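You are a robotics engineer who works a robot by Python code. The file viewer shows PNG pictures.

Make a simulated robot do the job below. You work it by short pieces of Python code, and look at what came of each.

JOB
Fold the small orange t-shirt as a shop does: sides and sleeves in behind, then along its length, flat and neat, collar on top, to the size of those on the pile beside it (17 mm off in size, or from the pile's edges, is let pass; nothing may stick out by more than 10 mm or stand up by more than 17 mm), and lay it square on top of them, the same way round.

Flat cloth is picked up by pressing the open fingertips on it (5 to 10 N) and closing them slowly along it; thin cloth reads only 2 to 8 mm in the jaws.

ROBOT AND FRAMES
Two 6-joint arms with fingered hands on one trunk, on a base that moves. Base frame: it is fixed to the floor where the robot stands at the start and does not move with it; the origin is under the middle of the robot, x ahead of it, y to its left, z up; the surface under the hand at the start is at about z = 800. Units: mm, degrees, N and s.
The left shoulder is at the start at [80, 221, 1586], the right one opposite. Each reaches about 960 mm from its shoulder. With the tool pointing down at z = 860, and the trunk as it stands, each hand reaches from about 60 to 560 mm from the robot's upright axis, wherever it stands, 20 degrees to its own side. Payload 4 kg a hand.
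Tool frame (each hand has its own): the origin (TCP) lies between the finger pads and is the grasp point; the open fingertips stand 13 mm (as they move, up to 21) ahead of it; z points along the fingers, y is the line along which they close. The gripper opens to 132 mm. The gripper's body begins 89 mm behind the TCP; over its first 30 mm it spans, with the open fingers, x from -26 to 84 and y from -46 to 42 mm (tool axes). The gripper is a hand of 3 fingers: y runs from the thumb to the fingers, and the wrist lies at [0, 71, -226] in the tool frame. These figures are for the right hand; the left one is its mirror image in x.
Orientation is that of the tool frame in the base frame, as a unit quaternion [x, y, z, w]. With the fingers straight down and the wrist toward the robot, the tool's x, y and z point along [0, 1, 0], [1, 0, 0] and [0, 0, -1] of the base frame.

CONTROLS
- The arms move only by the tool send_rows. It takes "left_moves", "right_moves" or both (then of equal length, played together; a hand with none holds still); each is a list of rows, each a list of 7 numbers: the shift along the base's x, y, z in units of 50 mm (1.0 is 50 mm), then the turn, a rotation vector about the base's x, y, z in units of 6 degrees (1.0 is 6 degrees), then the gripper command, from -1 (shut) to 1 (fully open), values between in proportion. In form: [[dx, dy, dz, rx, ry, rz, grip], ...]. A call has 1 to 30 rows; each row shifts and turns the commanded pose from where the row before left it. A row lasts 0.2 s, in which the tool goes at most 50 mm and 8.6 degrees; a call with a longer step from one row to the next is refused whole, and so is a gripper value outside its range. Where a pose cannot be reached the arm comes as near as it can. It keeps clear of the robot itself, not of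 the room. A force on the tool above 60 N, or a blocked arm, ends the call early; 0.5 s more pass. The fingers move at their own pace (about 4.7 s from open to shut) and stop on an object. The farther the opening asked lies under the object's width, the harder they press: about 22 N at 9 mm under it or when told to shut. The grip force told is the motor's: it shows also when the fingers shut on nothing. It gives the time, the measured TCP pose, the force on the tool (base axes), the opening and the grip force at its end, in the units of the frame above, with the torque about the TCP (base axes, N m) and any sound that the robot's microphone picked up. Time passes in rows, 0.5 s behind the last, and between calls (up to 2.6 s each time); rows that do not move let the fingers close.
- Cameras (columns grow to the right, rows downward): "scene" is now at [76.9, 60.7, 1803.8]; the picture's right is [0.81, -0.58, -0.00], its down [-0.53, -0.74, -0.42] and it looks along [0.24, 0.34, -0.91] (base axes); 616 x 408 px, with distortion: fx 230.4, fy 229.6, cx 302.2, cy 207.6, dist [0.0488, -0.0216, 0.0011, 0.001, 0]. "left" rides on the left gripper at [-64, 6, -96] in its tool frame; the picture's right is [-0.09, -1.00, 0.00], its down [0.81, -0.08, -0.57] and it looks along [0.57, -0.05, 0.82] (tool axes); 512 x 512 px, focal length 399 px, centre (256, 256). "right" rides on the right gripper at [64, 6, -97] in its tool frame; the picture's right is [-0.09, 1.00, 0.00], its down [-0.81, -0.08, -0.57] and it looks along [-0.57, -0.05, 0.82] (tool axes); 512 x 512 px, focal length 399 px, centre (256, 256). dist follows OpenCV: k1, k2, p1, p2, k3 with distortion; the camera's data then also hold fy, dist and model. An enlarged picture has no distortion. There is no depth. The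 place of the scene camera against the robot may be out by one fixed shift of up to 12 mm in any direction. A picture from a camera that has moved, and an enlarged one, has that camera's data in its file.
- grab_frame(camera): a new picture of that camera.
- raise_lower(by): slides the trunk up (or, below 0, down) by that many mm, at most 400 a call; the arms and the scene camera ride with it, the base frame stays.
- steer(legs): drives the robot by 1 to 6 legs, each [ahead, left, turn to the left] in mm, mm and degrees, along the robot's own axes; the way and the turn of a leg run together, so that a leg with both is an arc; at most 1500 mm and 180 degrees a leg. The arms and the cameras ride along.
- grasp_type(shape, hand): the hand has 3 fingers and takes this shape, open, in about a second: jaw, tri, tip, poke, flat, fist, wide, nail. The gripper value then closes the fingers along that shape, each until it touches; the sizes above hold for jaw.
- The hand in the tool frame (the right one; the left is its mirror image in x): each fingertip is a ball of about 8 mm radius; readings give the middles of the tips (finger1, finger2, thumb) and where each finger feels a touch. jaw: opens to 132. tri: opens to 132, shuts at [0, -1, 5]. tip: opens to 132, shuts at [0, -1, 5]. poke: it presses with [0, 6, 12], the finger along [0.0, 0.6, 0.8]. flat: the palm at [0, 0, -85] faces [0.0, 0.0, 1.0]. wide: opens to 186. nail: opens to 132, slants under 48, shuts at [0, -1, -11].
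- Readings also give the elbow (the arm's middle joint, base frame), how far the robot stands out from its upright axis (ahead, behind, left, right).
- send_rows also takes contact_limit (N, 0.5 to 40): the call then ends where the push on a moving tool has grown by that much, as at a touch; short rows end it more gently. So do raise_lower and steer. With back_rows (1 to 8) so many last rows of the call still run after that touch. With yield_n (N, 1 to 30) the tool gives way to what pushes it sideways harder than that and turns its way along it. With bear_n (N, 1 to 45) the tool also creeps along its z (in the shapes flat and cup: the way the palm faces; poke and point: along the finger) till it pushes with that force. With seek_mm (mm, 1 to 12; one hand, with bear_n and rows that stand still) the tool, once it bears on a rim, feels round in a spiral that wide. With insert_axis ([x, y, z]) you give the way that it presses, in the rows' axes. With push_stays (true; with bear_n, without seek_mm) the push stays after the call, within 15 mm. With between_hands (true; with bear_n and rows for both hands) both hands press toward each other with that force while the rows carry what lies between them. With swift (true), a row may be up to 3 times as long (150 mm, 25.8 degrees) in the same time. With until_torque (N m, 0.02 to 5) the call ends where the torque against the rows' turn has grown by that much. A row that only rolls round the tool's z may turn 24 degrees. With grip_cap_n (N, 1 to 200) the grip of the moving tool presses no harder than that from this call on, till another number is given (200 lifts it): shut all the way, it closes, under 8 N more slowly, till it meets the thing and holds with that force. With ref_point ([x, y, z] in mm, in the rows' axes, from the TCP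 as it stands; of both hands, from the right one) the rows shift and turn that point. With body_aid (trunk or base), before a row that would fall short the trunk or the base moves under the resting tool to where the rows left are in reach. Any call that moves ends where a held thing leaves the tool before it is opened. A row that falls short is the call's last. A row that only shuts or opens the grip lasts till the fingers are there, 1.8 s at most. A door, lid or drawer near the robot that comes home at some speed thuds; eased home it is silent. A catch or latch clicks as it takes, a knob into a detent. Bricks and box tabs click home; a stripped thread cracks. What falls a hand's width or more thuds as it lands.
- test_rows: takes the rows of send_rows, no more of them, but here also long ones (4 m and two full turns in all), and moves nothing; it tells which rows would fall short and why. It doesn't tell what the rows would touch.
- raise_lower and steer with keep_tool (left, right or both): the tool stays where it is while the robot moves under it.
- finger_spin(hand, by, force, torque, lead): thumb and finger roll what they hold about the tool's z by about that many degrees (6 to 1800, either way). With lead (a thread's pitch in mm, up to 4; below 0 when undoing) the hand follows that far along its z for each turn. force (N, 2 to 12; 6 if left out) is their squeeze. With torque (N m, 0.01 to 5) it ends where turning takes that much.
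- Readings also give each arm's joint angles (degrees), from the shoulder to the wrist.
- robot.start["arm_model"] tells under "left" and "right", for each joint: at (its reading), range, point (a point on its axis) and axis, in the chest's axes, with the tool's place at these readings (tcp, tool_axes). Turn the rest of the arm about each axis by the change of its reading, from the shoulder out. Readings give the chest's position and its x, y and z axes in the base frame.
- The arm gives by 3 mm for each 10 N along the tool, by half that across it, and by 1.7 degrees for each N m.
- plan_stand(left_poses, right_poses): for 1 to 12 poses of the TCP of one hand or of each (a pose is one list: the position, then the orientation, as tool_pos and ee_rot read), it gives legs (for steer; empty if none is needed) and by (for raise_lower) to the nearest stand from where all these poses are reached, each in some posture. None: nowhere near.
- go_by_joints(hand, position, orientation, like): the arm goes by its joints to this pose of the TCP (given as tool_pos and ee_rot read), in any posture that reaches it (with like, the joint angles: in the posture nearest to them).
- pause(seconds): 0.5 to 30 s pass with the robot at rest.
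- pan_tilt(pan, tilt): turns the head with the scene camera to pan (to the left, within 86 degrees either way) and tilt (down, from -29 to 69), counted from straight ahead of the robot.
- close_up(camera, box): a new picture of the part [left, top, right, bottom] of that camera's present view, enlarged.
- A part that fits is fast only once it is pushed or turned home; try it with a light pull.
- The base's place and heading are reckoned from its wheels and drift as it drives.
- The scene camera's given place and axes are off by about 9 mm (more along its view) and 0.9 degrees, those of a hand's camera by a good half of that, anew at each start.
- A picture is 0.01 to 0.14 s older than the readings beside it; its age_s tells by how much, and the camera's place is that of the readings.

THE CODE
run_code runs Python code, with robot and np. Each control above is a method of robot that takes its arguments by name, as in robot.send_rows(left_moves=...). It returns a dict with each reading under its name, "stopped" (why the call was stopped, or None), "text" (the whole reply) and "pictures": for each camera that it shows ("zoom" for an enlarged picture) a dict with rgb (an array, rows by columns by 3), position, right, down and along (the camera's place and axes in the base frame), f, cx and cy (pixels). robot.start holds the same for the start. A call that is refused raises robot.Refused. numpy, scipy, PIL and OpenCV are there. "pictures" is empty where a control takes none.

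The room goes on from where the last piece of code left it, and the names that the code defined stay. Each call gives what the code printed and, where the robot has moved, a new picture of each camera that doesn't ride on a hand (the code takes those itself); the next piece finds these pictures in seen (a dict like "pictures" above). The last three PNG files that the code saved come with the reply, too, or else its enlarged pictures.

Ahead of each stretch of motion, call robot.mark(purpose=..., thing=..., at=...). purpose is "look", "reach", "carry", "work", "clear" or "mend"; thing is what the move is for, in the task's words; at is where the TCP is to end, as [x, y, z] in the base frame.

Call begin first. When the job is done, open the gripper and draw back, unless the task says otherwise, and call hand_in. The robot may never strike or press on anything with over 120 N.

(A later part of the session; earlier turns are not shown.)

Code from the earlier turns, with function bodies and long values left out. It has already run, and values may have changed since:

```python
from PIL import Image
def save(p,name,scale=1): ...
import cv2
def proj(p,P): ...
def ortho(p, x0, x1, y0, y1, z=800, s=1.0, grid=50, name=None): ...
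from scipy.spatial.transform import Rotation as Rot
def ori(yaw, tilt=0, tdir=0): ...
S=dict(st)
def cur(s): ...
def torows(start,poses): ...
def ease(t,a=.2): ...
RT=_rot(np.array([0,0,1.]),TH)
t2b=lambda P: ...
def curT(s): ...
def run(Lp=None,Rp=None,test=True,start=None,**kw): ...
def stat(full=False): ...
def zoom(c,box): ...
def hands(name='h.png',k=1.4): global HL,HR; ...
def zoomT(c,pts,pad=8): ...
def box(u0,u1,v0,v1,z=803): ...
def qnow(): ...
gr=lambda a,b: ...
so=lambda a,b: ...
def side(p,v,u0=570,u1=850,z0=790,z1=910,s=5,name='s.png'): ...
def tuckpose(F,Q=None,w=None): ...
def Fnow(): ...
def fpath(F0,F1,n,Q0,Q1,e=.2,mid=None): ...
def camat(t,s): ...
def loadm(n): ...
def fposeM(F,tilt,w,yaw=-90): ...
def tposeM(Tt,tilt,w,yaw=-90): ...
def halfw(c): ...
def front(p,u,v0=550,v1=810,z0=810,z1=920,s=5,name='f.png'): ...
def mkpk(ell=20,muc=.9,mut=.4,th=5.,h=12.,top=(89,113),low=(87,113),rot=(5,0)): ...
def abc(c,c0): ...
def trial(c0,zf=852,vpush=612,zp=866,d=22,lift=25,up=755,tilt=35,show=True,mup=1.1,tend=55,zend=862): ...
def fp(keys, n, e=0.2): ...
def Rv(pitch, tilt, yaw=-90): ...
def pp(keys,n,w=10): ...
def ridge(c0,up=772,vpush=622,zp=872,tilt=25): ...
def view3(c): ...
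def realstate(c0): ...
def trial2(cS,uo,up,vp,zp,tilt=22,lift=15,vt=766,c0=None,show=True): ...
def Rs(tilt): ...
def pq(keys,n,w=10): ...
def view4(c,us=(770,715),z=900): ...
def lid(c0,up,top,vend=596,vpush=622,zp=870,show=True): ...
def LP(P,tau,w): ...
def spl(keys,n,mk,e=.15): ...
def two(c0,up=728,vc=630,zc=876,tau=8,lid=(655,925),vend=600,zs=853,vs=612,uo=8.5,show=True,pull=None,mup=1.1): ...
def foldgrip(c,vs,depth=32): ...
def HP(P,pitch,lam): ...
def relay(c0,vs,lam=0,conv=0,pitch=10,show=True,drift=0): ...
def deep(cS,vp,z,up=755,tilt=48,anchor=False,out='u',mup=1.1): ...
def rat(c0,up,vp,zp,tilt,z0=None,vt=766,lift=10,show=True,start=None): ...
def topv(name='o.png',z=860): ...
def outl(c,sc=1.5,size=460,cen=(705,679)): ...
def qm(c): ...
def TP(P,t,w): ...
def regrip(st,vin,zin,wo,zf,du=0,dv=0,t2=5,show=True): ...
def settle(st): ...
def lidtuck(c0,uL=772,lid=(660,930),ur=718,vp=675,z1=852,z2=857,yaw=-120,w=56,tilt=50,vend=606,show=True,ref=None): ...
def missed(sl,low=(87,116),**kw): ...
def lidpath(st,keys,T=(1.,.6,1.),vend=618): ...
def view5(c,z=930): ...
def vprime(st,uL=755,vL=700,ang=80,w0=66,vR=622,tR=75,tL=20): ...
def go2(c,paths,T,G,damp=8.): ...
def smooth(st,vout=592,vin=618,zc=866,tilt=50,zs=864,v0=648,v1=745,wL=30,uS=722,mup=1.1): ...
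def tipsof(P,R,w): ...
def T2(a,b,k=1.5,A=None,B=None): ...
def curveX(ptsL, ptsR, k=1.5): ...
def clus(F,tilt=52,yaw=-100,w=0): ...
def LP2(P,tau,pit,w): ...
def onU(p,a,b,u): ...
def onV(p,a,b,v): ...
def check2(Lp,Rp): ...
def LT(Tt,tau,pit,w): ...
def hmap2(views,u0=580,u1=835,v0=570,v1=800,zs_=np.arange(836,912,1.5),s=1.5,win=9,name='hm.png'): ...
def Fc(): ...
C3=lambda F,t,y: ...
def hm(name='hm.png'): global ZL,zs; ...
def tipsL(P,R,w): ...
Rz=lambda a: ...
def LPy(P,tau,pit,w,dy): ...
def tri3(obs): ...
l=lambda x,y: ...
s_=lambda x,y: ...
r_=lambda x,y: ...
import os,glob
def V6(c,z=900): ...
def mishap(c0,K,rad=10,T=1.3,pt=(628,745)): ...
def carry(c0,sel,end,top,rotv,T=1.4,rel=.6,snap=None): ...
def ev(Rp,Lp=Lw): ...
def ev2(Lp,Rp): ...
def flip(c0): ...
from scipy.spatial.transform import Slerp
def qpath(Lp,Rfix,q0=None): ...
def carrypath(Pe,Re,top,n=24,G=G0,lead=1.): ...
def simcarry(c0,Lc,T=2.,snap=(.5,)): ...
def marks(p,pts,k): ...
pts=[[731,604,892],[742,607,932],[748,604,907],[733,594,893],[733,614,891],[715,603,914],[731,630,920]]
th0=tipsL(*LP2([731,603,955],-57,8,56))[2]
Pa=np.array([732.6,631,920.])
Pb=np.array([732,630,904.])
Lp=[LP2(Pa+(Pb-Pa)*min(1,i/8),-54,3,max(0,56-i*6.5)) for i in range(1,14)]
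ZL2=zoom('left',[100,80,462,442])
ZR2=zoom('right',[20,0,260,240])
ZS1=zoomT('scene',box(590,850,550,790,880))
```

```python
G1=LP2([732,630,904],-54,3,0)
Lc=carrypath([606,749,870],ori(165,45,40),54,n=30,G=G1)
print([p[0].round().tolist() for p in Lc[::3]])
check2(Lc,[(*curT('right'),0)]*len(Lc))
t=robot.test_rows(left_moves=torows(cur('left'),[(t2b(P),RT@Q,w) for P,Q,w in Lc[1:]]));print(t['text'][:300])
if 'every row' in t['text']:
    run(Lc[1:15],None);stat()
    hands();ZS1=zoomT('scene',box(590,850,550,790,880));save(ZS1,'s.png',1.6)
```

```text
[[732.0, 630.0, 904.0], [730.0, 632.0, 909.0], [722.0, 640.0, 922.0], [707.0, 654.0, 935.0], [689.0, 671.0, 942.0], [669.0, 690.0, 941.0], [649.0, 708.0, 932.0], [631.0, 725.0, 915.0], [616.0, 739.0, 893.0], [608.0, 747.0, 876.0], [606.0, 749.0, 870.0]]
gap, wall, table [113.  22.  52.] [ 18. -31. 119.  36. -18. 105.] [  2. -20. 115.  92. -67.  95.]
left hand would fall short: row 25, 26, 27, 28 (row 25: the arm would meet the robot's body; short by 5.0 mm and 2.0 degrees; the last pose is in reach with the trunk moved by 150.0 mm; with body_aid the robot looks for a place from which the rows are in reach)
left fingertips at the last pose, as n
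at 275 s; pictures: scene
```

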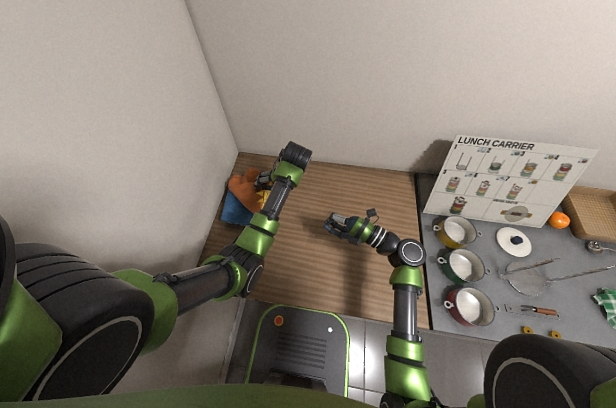

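```python
def tst(Lp): return robot.test_rows(left_moves=torows(cur('left'),[(t2b(P),RT@Q,w) for P,Q,w in Lp]))['text'].split('\n')[0][:150]
for yaw,tilt,td in[(160,35,40),(165,30,35),(155,40,40),(150,40,35),(170,25,35),(160,38,30),(150,45,35),(165,35,30)]:
    Re=ori(yaw,tilt,td);Lc=carrypath([606,749,870],Re,54,n=30,G=G1);Q=qpath(Lc[-1:],None,np.array([12,-27,121,13,-29,120.]))
    print(yaw,tilt,td,'x',Re[:,0].round(2),'y',Re[:,1].round(2),Q[0].round(),tst(Lc[1:]))
```

```text
160 35 40 x [-0.22 -0.84 -0.5 ] y [-0.87  0.4  -0.29] [ 22. -27. 122.  30. -37. 112.   0.  11.] left hand would fall short: row 25, 26, 27, 28 (row 25: the arm would meet the robot's body; short by 7.0 mm and 3.0 degrees; the last pose is in reac
165 30 35 x [-0.17 -0.91 -0.38] y [-0.9   0.31 -0.32] [ 24. -26. 123.  32. -41. 119.   0.  -1.] left hand would fall short: row 25, 26, 27, 28 (row 25: the arm would meet the robot's body; short by 3.0 mm and 1.0 degrees; the last pose is in reac
155 40 40 x [-0.26 -0.77 -0.58] y [-0.83  0.49 -0.27] [ 21. -29. 121.  36. -34. 100.   0.  19.] left hand would fall short: row 25, 26, 27, 28 (row 25: the arm would meet the robot's body; short by 9.0 mm and 3.0 degrees; the last pose is in reac
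150 40 35 x [-0.33 -0.74 -0.58] y [-0.79  0.56 -0.27] [ 26. -28. 121.  46. -41.  89.   0.  16.] left hand would fall short: row 24, 25, 26, 27, 28 (row 24: the arm would meet the robot's body; short by 10.0 mm and 3.0 degrees; the last pose is in
170 25 35 x [-0.12 -0.95 -0.3 ] y [-0.93  0.21 -0.3 ] [ 24. -24. 123.  25. -44. 131.   0.  -8.] every row is in reach
160 38 30 x [-0.2  -0.86 -0.47] y [-0.82  0.41 -0.4 ] [ 27. -29. 121.  50. -36.  95.   0.   3.] left hand would fall short: row 23, 24, 25, 26, 27, 28 (row 23: the arm would meet the robot's body; short by 5.0 mm and 2.0 degrees; the last pose is
150 45 35 x [-0.28 -0.71 -0.64] y [-0.76  0.57 -0.3 ] [ 25. -30. 120.  53. -35.  79.   0.  22.] left hand would fall short: row 23, 24, 25, 26, 27, 28 (row 23: the arm would meet the robot's body; short by 4.0 mm and 1.0 degrees; the last pose is
165 35 30 x [-0.15 -0.9  -0.41] y [-0.86  0.32 -0.41] [ 26. -28. 121.  44. -35. 106.   0.  -1.] left hand would fall short: row 24, 25, 26, 27, 28 (row 24: the arm would meet the robot's body; short by 10.0 mm and 4.0 degrees; the last pose is in
at 279 s; pictures: scene
```

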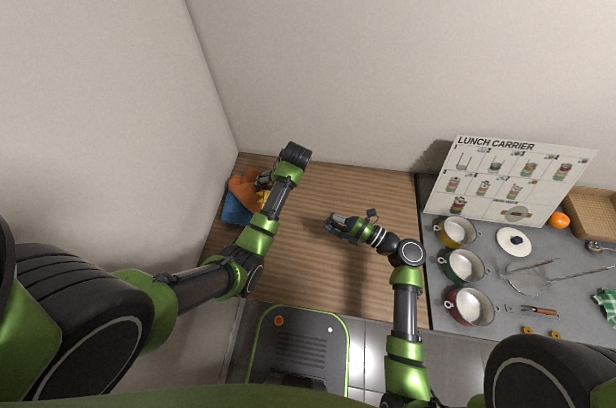

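```python
for yaw,tilt,td in[(165,30,55),(175,30,55),(170,35,55),(180,30,50),(175,38,50)]:
    Re=ori(yaw,tilt,td);Lc=carrypath([606,749,870],Re,54,n=30,G=G1);Q=qpath(Lc[-1:],None,np.array([12,-27,121,13,-29,120.]))
    print(yaw,tilt,td,'x',Re[:,0].round(2),'y',Re[:,1].round(2),Q[0].round(),tst(Lc[1:]))
```

```text
165 30 55 x [-0.19 -0.86 -0.47] y [-0.94  0.3  -0.17] [ 15. -23. 123.   8. -44. 136.   0.  14.] every row is in reach
175 30 55 x [-0.02 -0.9  -0.43] y [-0.96  0.14 -0.25] [ 12. -24. 123.  -3. -39. 154.   0.  12.] every row is in reach
170 35 55 x [-0.08 -0.85 -0.52] y [-0.94  0.24 -0.24] [ 11. -26. 122.  -4. -35. 148.   0.  21.] every row is in reach
180 30 50 x [ 0.07 -0.92 -0.38] y [-0.94  0.07 -0.32] [ 13. -25. 122.  -5. -35. 160.   0.   9.] every row is in reach
175 38 50 x [ 0.02 -0.86 -0.5 ] y [-0.92  0.18 -0.35] [ 11. -28. 121. -10. -26. 158.   0.  21.] every row is in reach
at 282 s; pictures: scene
```

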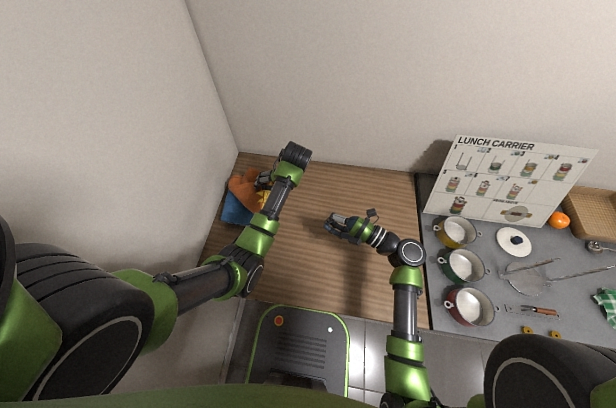

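```python
Re=ori(175,38,50);Lc=carrypath([606,749,870],Re,54,n=30,G=G1)
w_=check2(Lc,[(*curT('right'),0)]*len(Lc))
run(Lc[1:15],None);stat()
hands();ZS1=zoomT('scene',box(590,850,550,790,880));save(ZS1,'s.png',1.6)
ZR2=zoom('right',[0,0,300,300]);save(ZR2,'r.png',1.6)
```

```text
gap, wall, table [113.  21.  55.] [ 11. -28. 121. -10. -26. 158.] [  2. -20. 115.  92. -67.  95.]
t 288.3 stopped None
left [676.2 683.7 941.9] yaw 138.0 z [ 0.13  0.63 -0.77] F [-0.6 -0.7 -0.4] w 0.0 gf 14.8 q [ -6.  -2. 120.  -8. -86. 124.]
   tips [[682.3, 695.7, 945.2], [663.5, 686.9, 933.4], [682.4, 681.6, 934.8]] {}
right [600.4 369.7 944.5] yaw -115.6 z [ 0.34  0.73 -0.59] F [ 0.7 -0.2 -1.2] w 0.0 gf 2.3 q [  2. -20. 116.  92. -67.  94.]
   tips [[612.0, 365.9, 938.4], [589.6, 376.6, 938.8], [603.1, 373.7, 945.8]] {}
at 289 s; pictures: scene, h.png, s.png, r.png
```

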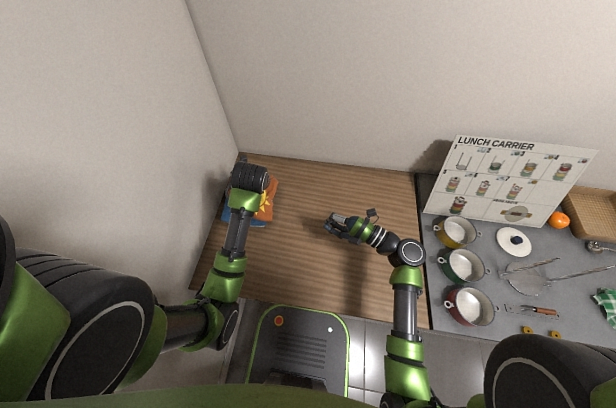

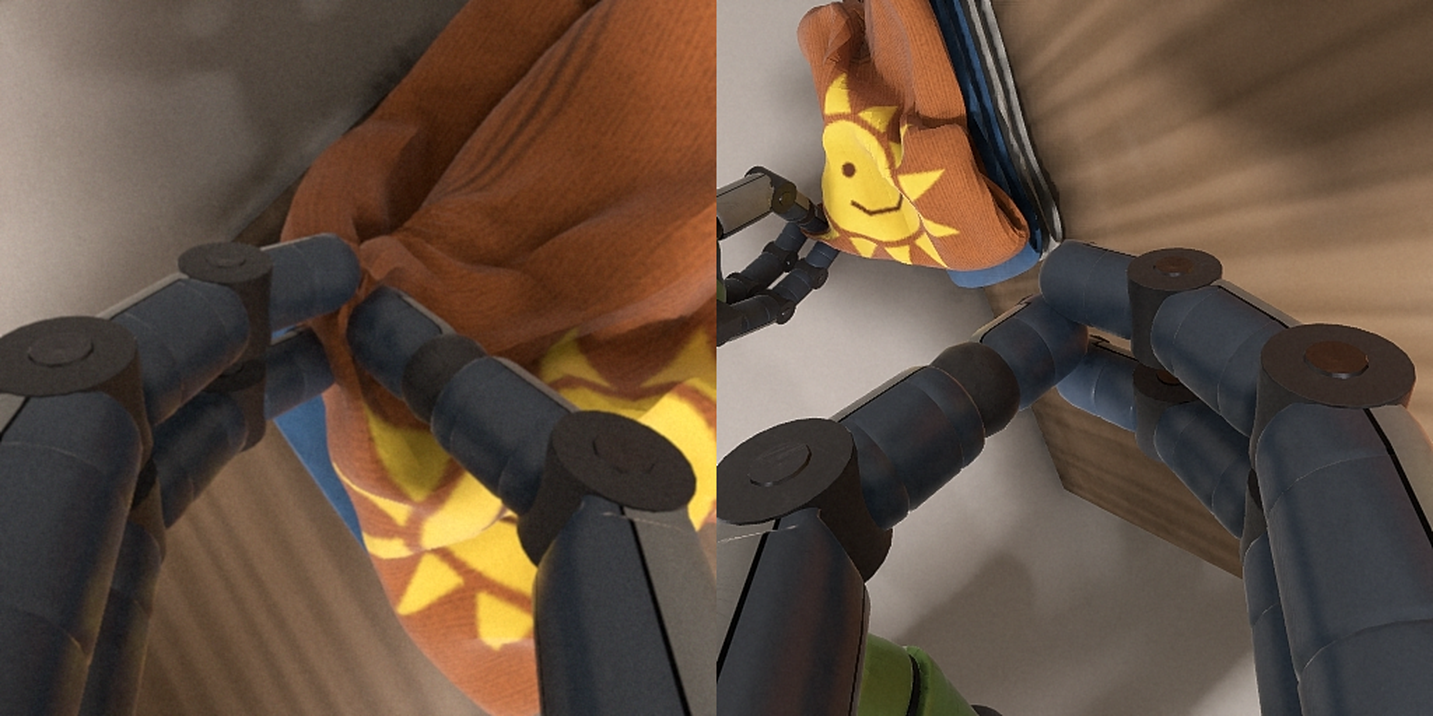

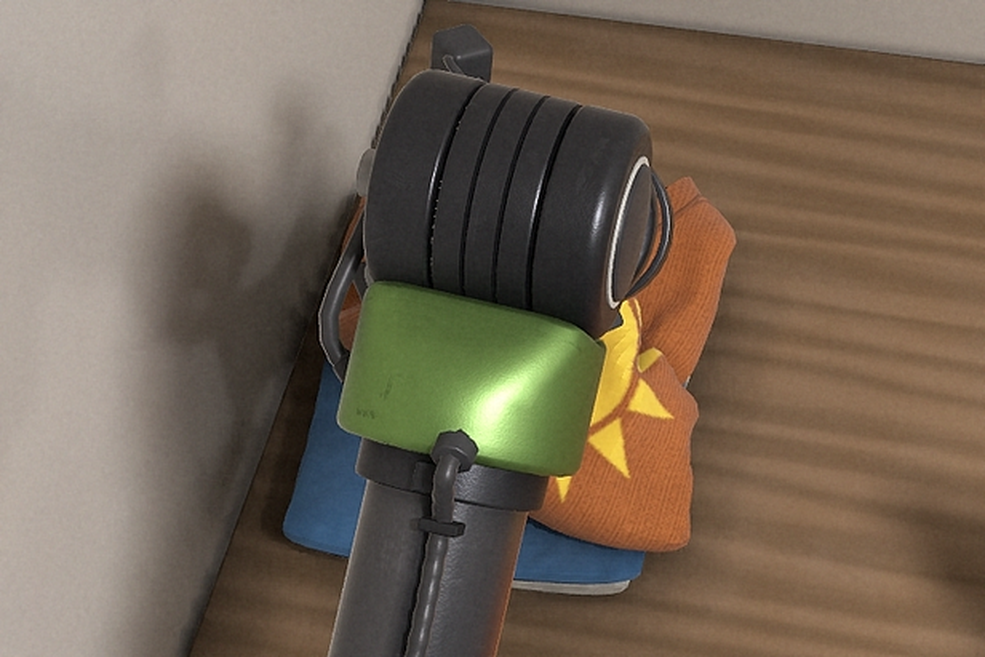

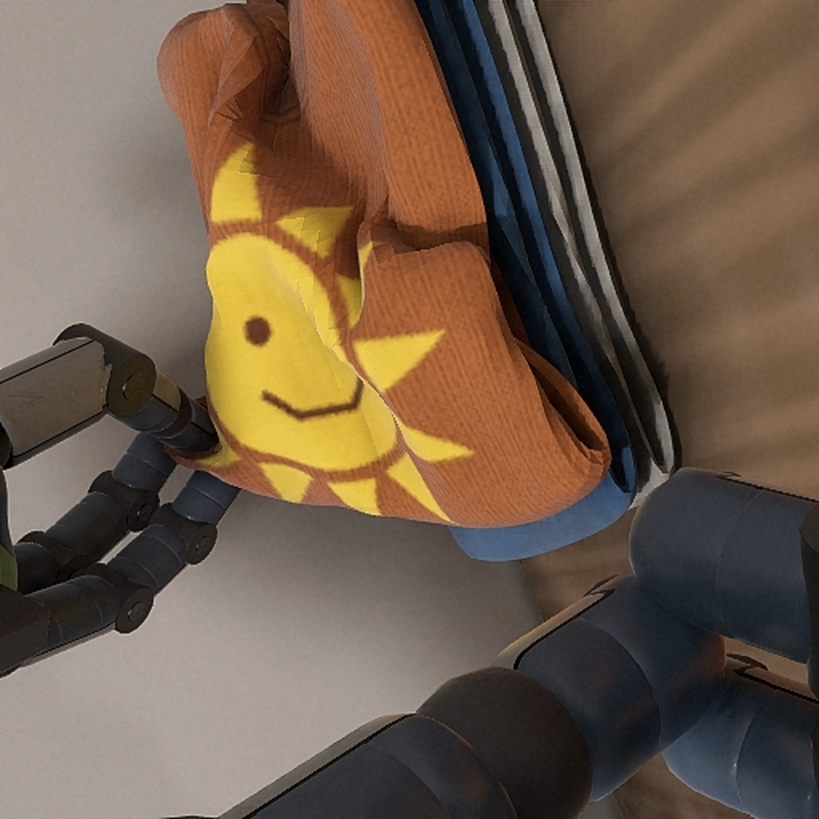

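```python
run(Lc[15:25],None);stat()
hands();ZS1=zoomT('scene',box(590,850,550,790,880));save(ZS1,'s.png',1.6)
ZR2=zoom('right',[0,0,300,300]);save(ZR2,'r.png',1.6)
```

```text
t 291.5 stopped None
left [615.3 739.1 893.9] yaw 161.9 z [ 0.32  0.5  -0.81] F [-1.   0.  -0.7] w 0.0 gf 15.1 q [  8. -24. 126.  -6. -41. 147.]
   tips [[614.8, 752.8, 895.0], [608.9, 735.1, 880.2], [624.6, 738.9, 891.4]] {}
right [599.9 369.8 944.7] yaw -115.5 z [ 0.34  0.73 -0.59] F [ 0.2 -0.1 -0.9] w 0.0 gf 3.3 q [  2. -20. 116.  92. -67.  94.]
   tips [[611.5, 366.1, 938.6], [589.1, 376.7, 938.9], [602.6, 373.8, 946.0]] {}
at 293 s; pictures: scene, h.png, s.png, r.png
```

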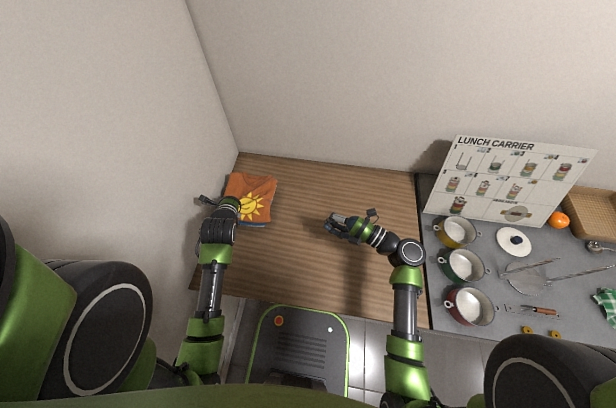

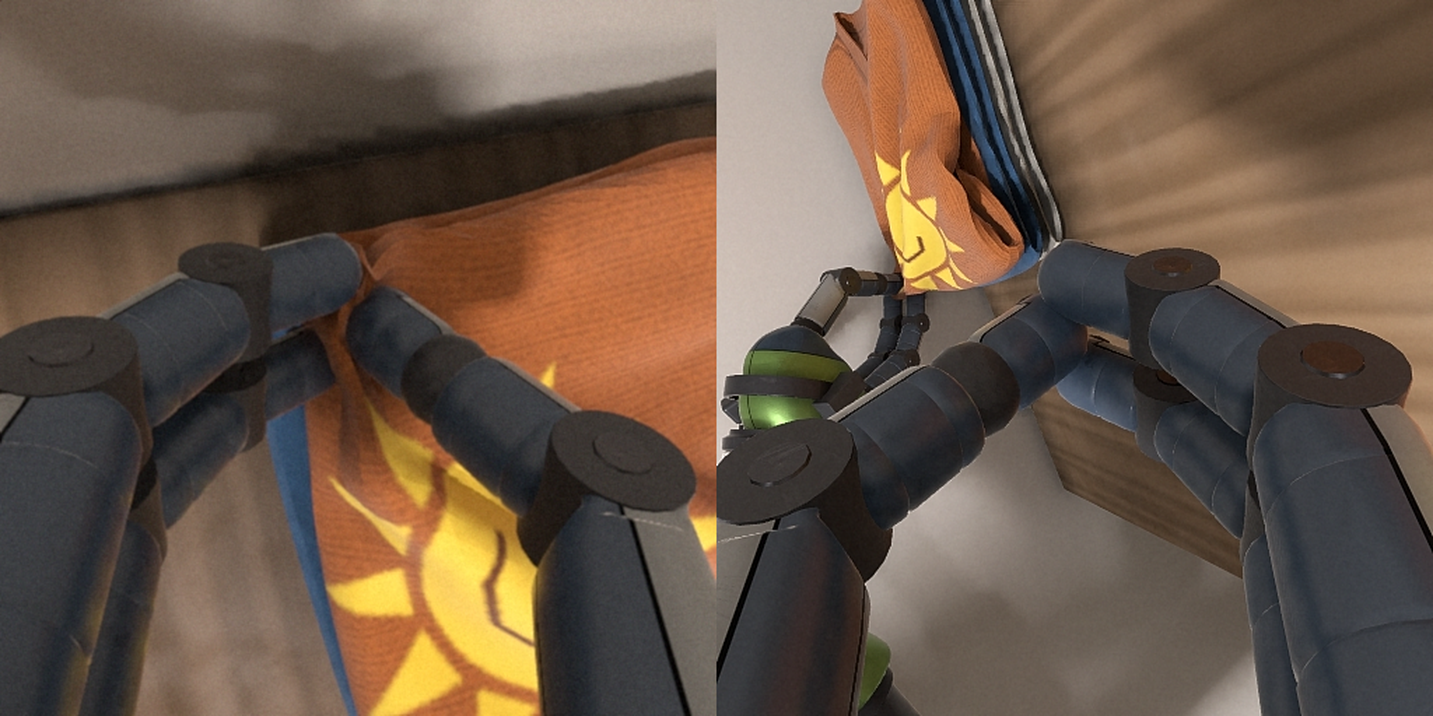

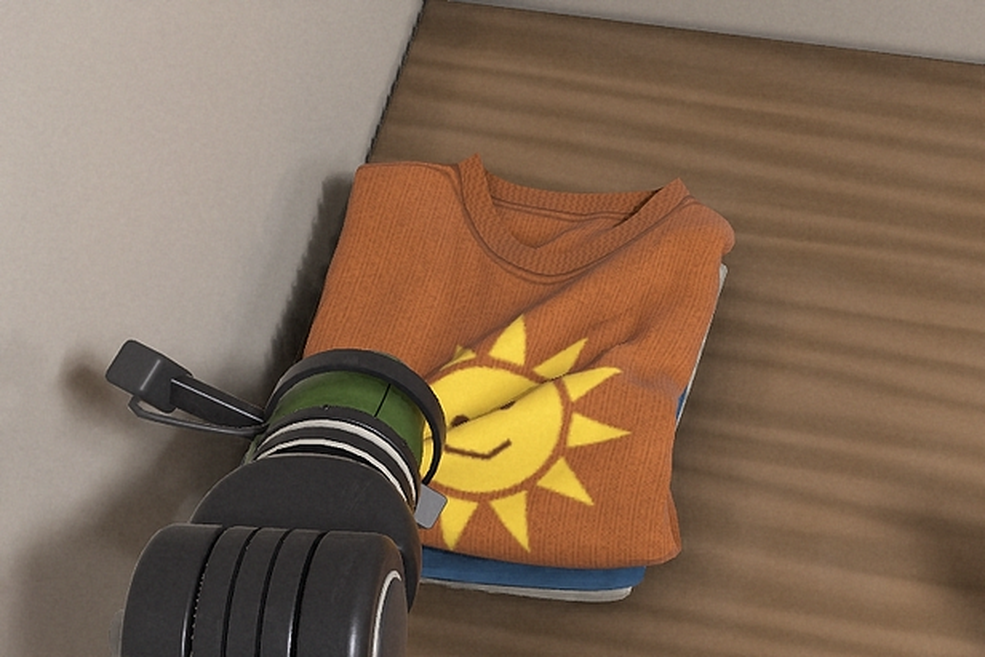

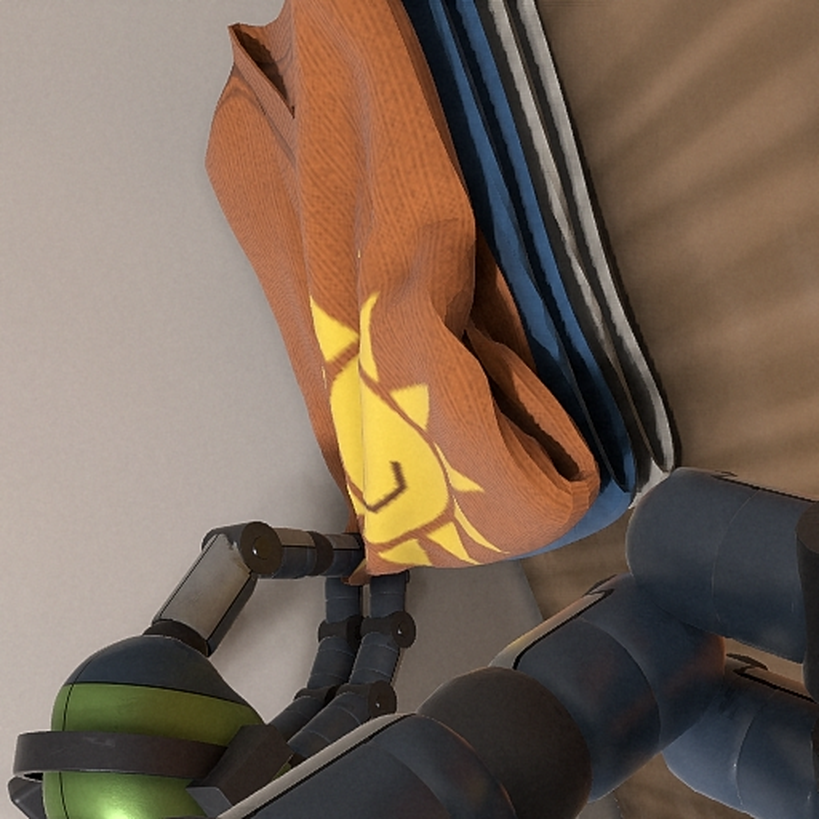

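```python
ortho(ZS1,560,860,540,810,z=850,s=2.6,grid=20,name='t1.png');ortho(ZS1,560,860,540,810,z=866,s=2.6,grid=20,name='t2.png')
Image.fromarray(np.hstack([np.array(Image.open('t1.png')),np.array(Image.open('t2.png'))])).save('so.png')
ortho(HL,570,740,640,810,z=860,s=4,grid=10,name='lo.png');print(np.round(HL['position']),np.round(HR['position']))
```

```text
[ 590.  743. 1006.] [622. 267. 995.]
at 293 s; pictures: t2.png, so.png, lo.png
```

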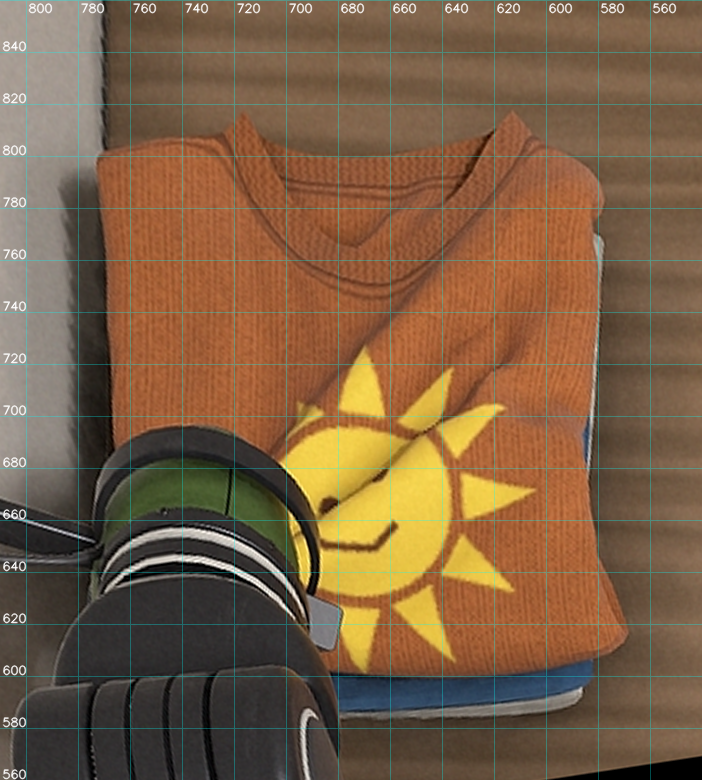

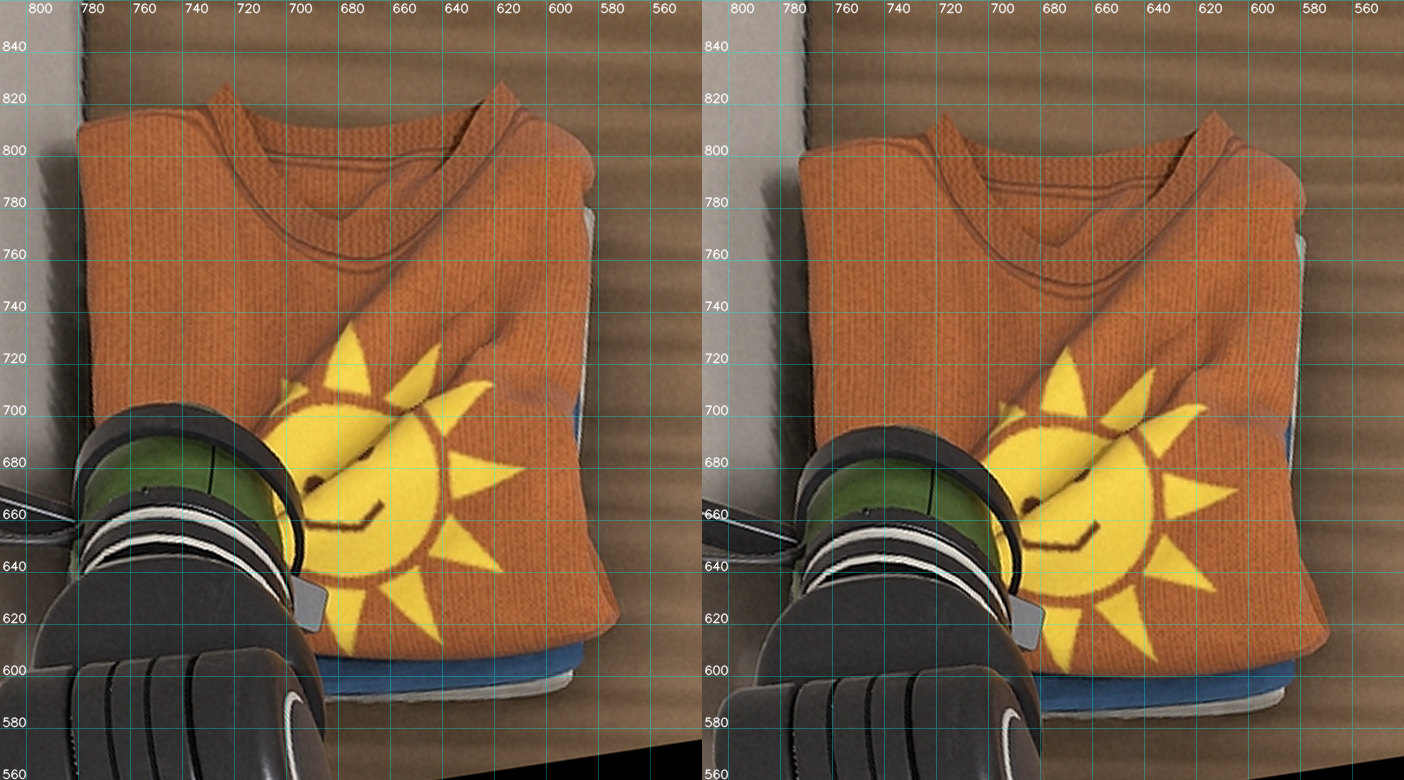

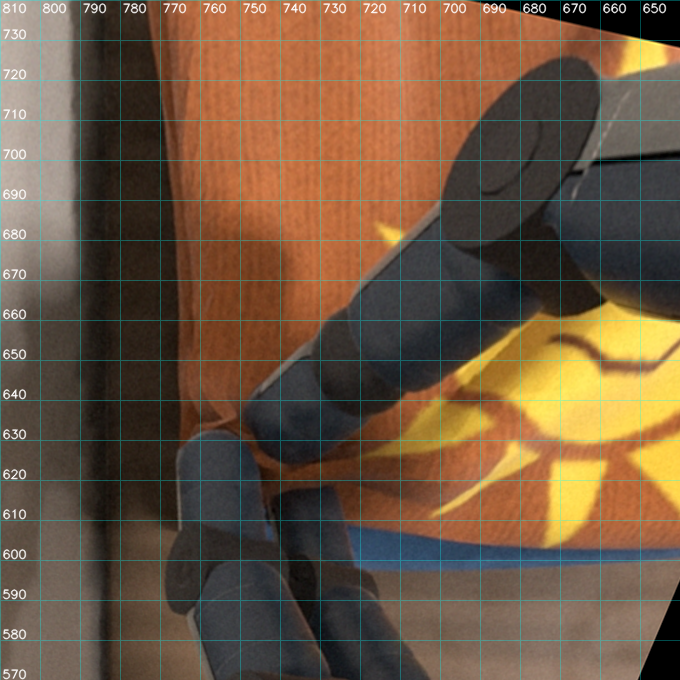

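```python
def seg(A,B,n,w=0):
    sl=Slerp([0,1],Rot.from_matrix([A[1],B[1]]));return [(A[0]+(np.array(B[0],float)-A[0])*k,sl(k).as_matrix(),w) for k in[float(ease(i/n,.2)) for i in range(1,n+1)]]
E1=(np.array([609,753,868.]),ori(176,40,54))
Lp=seg(Lc[24],E1,7);w_=check2(Lp,[(*curT('right'),0)]*7)
def look(zs_=(850,866)):
    global ZS1
    hands();ZS1=zoomT('scene',box(590,850,550,790,880))
    ortho(ZS1,560,860,540,810,z=zs_[0],s=2.6,grid=20,name='t1.png');a=np.array(Image.open('t1.png'))
    ortho(HL,560,860,540,810,z=858,s=2.6,grid=20,name='t2.png');b=np.array(Image.open('t2.png'));os.remove('t1.png');os.remove('t2.png')
    Image.fromarray(np.hstack([a,b])).save('so.png')
if w_[1]>10:
    run(Lp,None);stat();look()
    ZR2=zoom('right',[0,0,300,300]);save(ZR2,'r.png',1.6)
```

```text
gap, wall, table [243.  24.  52.] [  8. -27. 119. -21. -26. 167.] [  2. -20. 115.  92. -67.  94.]
t 295.9 stopped None
left [609.1 753.3 868.4] yaw 169.4 z [ 0.38  0.52 -0.77] F [-1.2 -1.1  1.2] w 0.0 gf 15.3 q [  8. -27. 120. -21. -26. 167.]
   tips [[606.6, 766.8, 868.8], [605.5, 748.2, 854.1], [618.6, 754.3, 867.4]] {}
right [599.6 369.7 944.7] yaw -115.5 z [ 0.34  0.73 -0.59] F [ 0.4 -0.1 -0.9] w 0.0 gf 3.5 q [  2. -20. 116.  92. -67.  94.]
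   tips [[611.2, 366.0, 938.6], [588.8, 376.6, 938.9], [602.4, 373.7, 946.0]] {}
at 298 s; pictures: scene, h.png, so.png, r.png
```

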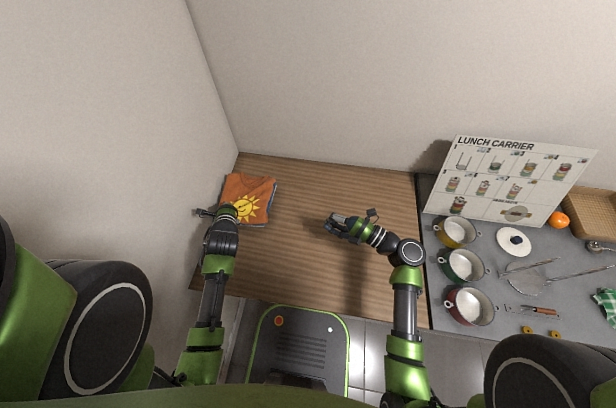

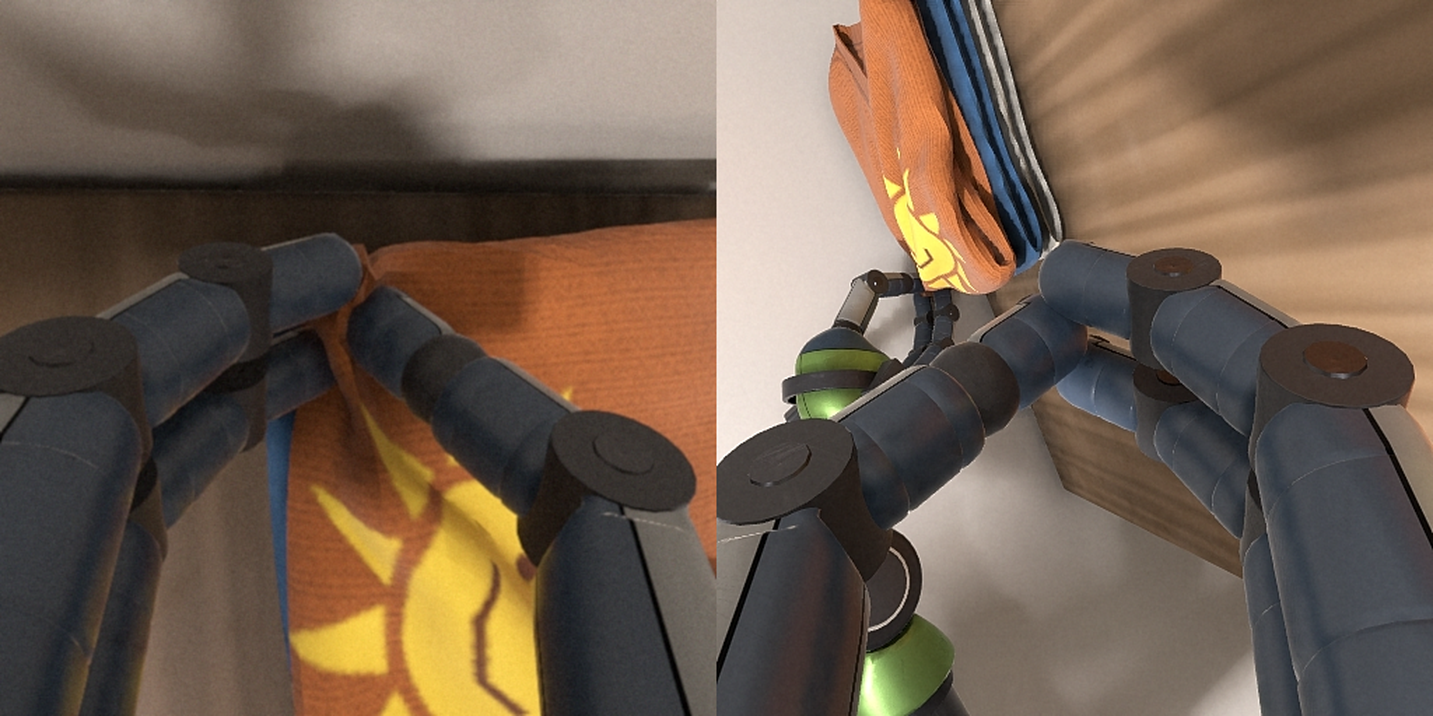

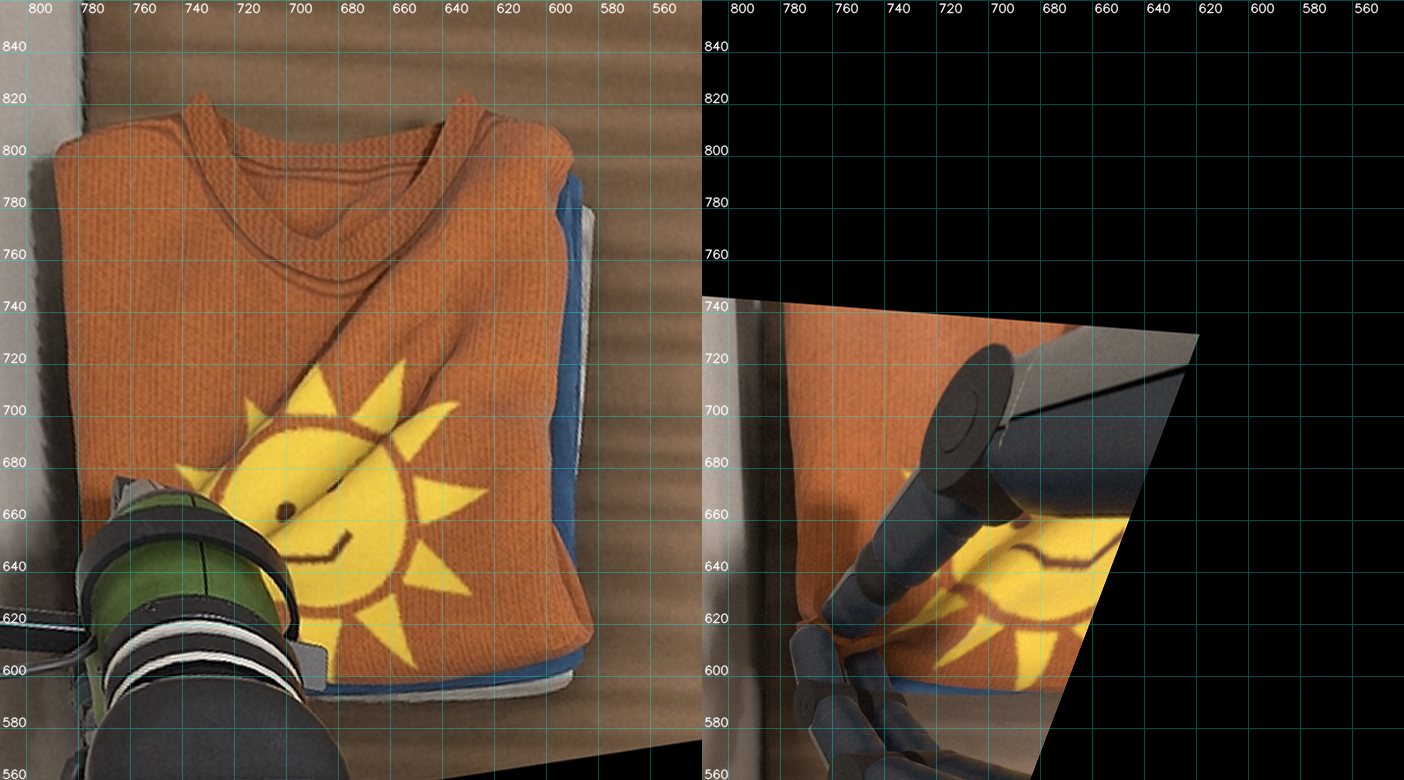

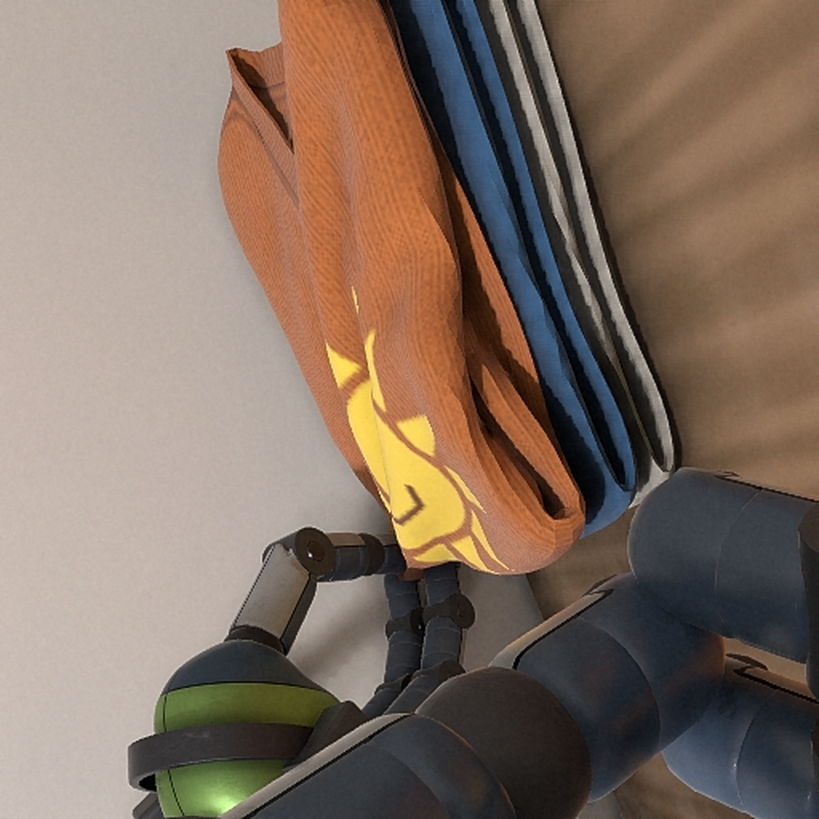

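```python
Lp=[(E1[0]+[0,0,i*.4],E1[1],min(34,6*i+6)) for i in range(8)]
E2=(np.array([606,749,903.]),ori(170,36,58))
Lp2=seg((Lp[-1][0],E1[1]),E2,5,34)
w_=check2(Lp+Lp2,[(*curT('right'),0)]*13);print(tst(Lp+Lp2))
run(Lp,None);stat()
if S['left_grip_width']>25:
    run(Lp2,None);stat()
look();ZR2=zoom('right',[0,0,300,300]);save(ZR2,'r.png',1.6)
```

```text
gap, wall, table [243.  24.  50.] [  9. -25. 127.  -8. -41. 151.] [  2. -20. 115.  92. -67.  94.]
every row is in reach
t 304.0 stopped None
left [609.  753.3 870.3] yaw 169.6 z [ 0.38  0.52 -0.77] F [-1.  -0.5 -0.8] w 34.2 gf 0.1 q [  8. -27. 120. -21. -26. 167.]
   tips [[587.4, 769.3, 864.0], [588.2, 749.7, 851.8], [634.8, 750.8, 876.1]] {}
right [599.8 369.7 944.8] yaw -115.5 z [ 0.34  0.73 -0.59] F [ 0.4  0.1 -0.9] w 0.0 gf 3.0 q [  2. -20. 116.  92. -67.  94.]
   tips [[611.3, 366.0, 938.7], [589.0, 376.7, 939.0], [602.5, 373.7, 946.1]] {}
t 305.6 stopped None
left [605.9 748.9 903.2] yaw 166.1 z [ 0.31  0.5  -0.81] F [-1.1 -0.3 -1. ] w 34.2 gf 0.1 q [  9. -25. 128.  -8. -41. 151.]
   tips [[584.9, 766.4, 899.6], [582.8, 746.8, 887.4], [632.0, 744.5, 905.7]] {}
right [599.9 369.8 944.7] yaw -115.5 z [ 0.34  0.73 -0.59] F [ 0.3 -0.3 -0.9] w 0.0 gf 3.3 q [  2. -20. 116.  92. -67.  94.]
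   tips [[611.5, 366.1, 938.6], [589.1, 376.7, 938.9], [602.6, 373.8, 946.0]] {}
at 306 s; pictures: scene, h.png, so.png, r.png
```

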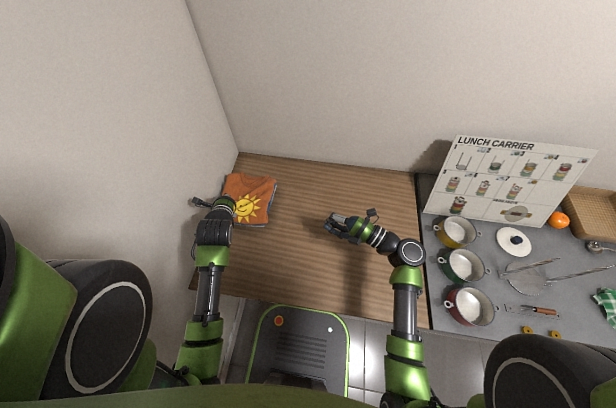

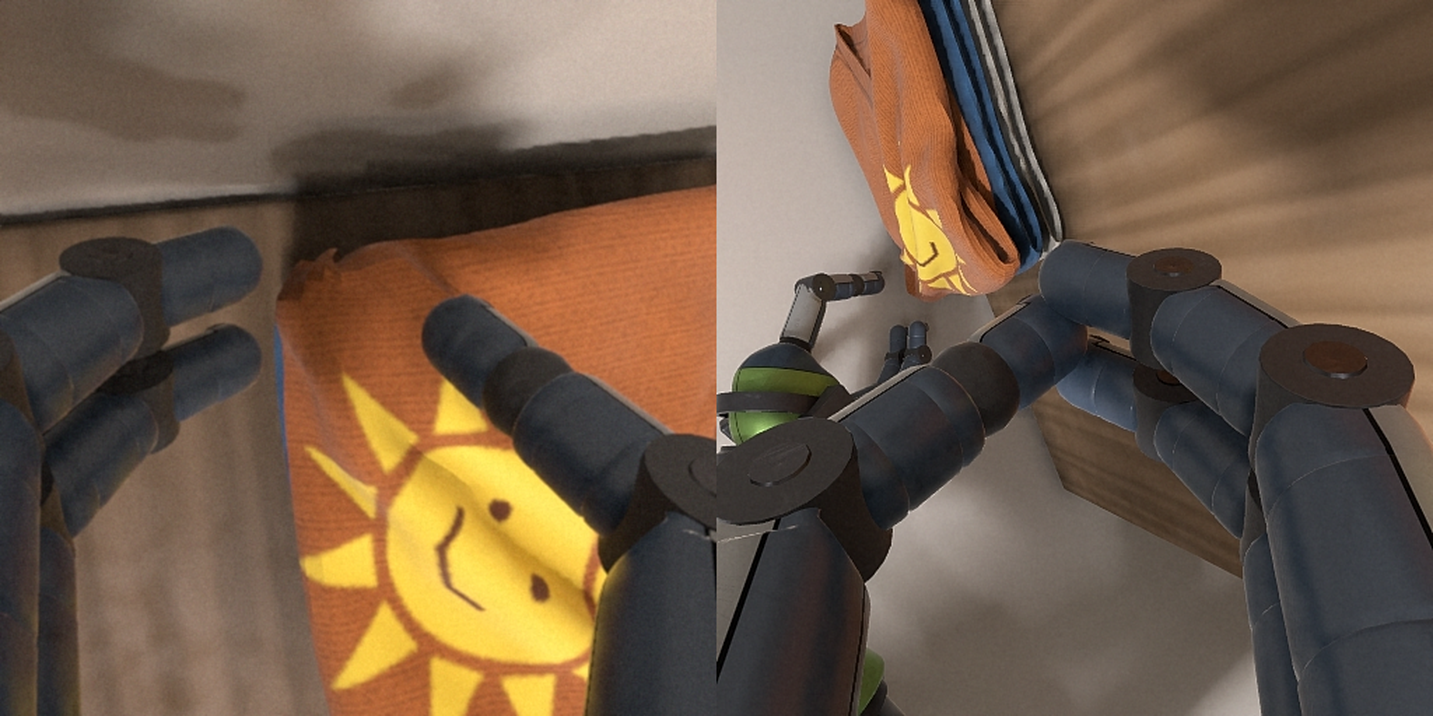

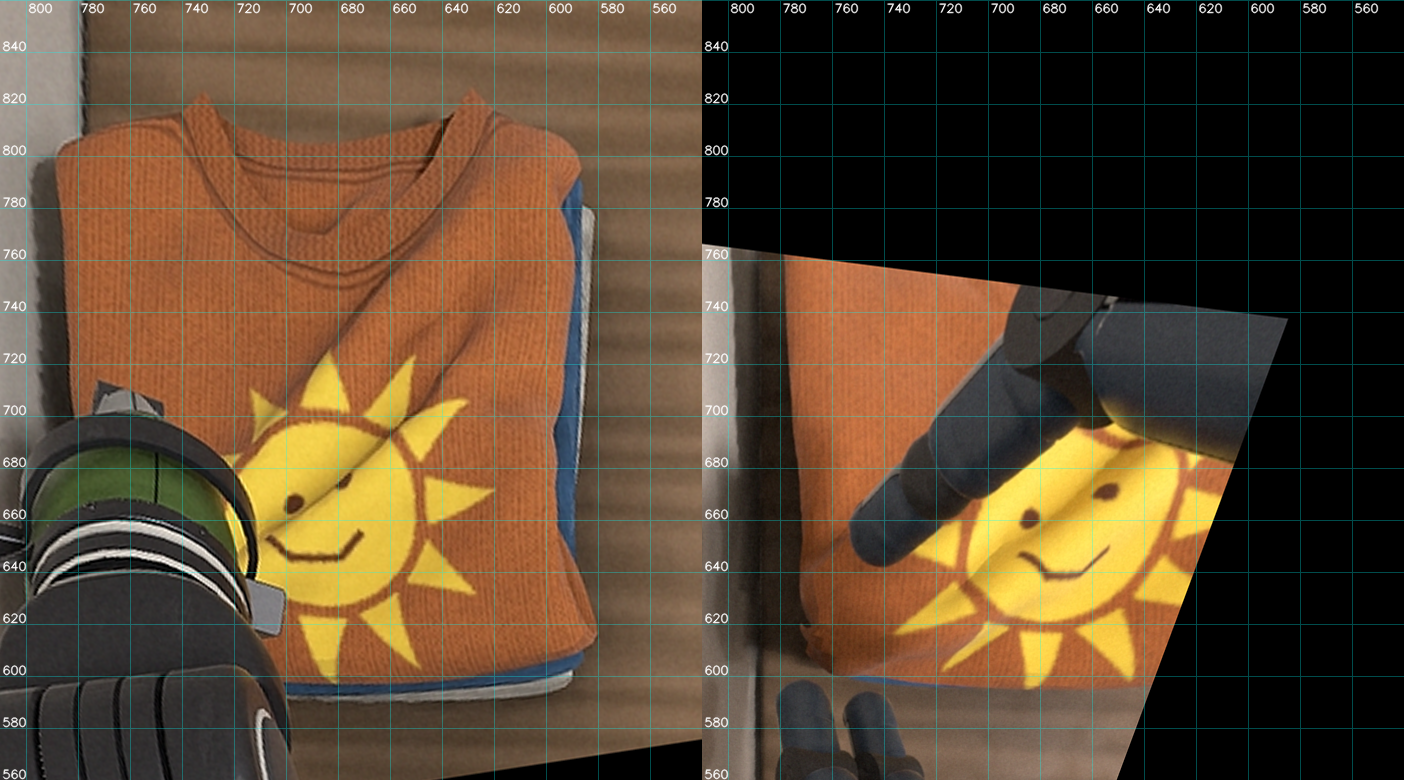

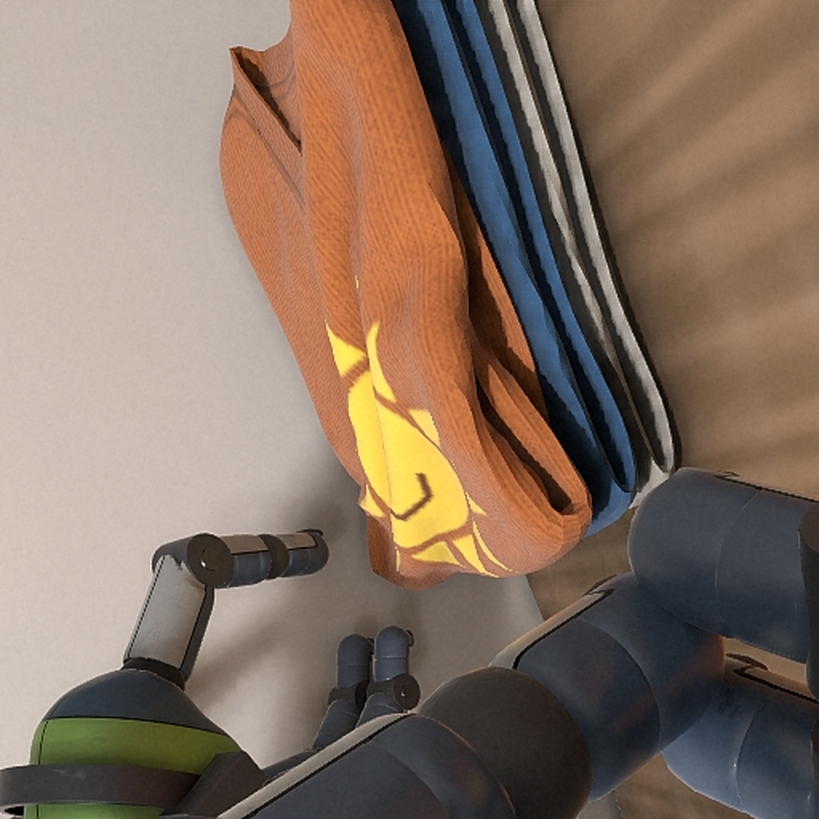

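```python
robot.mark(purpose='mend',thing='orange t-shirt: check and square it after laying the corner back',at=t2b(np.array([736,673,1022.])).tolist())
OV=LP2([736,673,1022],-10,20,129);n=18
sl=Slerp([0,1],Rot.from_matrix([E2[1],OV[1]]));Lp=[]
for i in range(1,n+1):
    k=float(ease(i/n,.2));P=E2[0]+(OV[0]-E2[0])*k;P[2]+=18*np.sin(np.pi*k);P[1]-=10*np.sin(np.pi*k);Lp.append((P,sl(k).as_matrix(),min(129,34+i*5.5)))
w_=check2(Lp,[(*curT('right'),0)]*n);print(tst(Lp))
if w_[1]>10:
    run(Lp,None);stat()
    hands('h.png'); topv('o.png',z=862); R_=hm('hm.png')
```

```text
gap, wall, table [235.  26.  90.] [  12.   15.  117.   37. -114.   94.] [  2. -20. 115.  92. -67.  94.]
every row is in reach
t 309.6 stopped None
left [ 736.3  672.7 1022.1] yaw 93.7 z [ 0.34  0.18 -0.92] F [-1.6  0.1 -1. ] w 129.4 gf 0.1 q [  12.   15.  118.   37. -114.   94.]
   tips [[744.9, 744.5, 1033.6], [721.4, 744.9, 1025.0], [742.3, 600.0, 1005.6]] {}
right [600.1 369.9 944.6] yaw -115.5 z [ 0.34  0.73 -0.59] F [ 0.1 -0.  -1.1] w 0.0 gf 3.2 q [  2. -20. 116.  92. -67.  94.]
   tips [[611.6, 366.2, 938.5], [589.3, 376.9, 938.8], [602.8, 373.9, 945.9]] {}
median 871.0 p90/p99 [880. 898.] u [585. 821.] v [582. 780.]
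at 310 s; pictures: scene, h.png, o.png, hm.png
```

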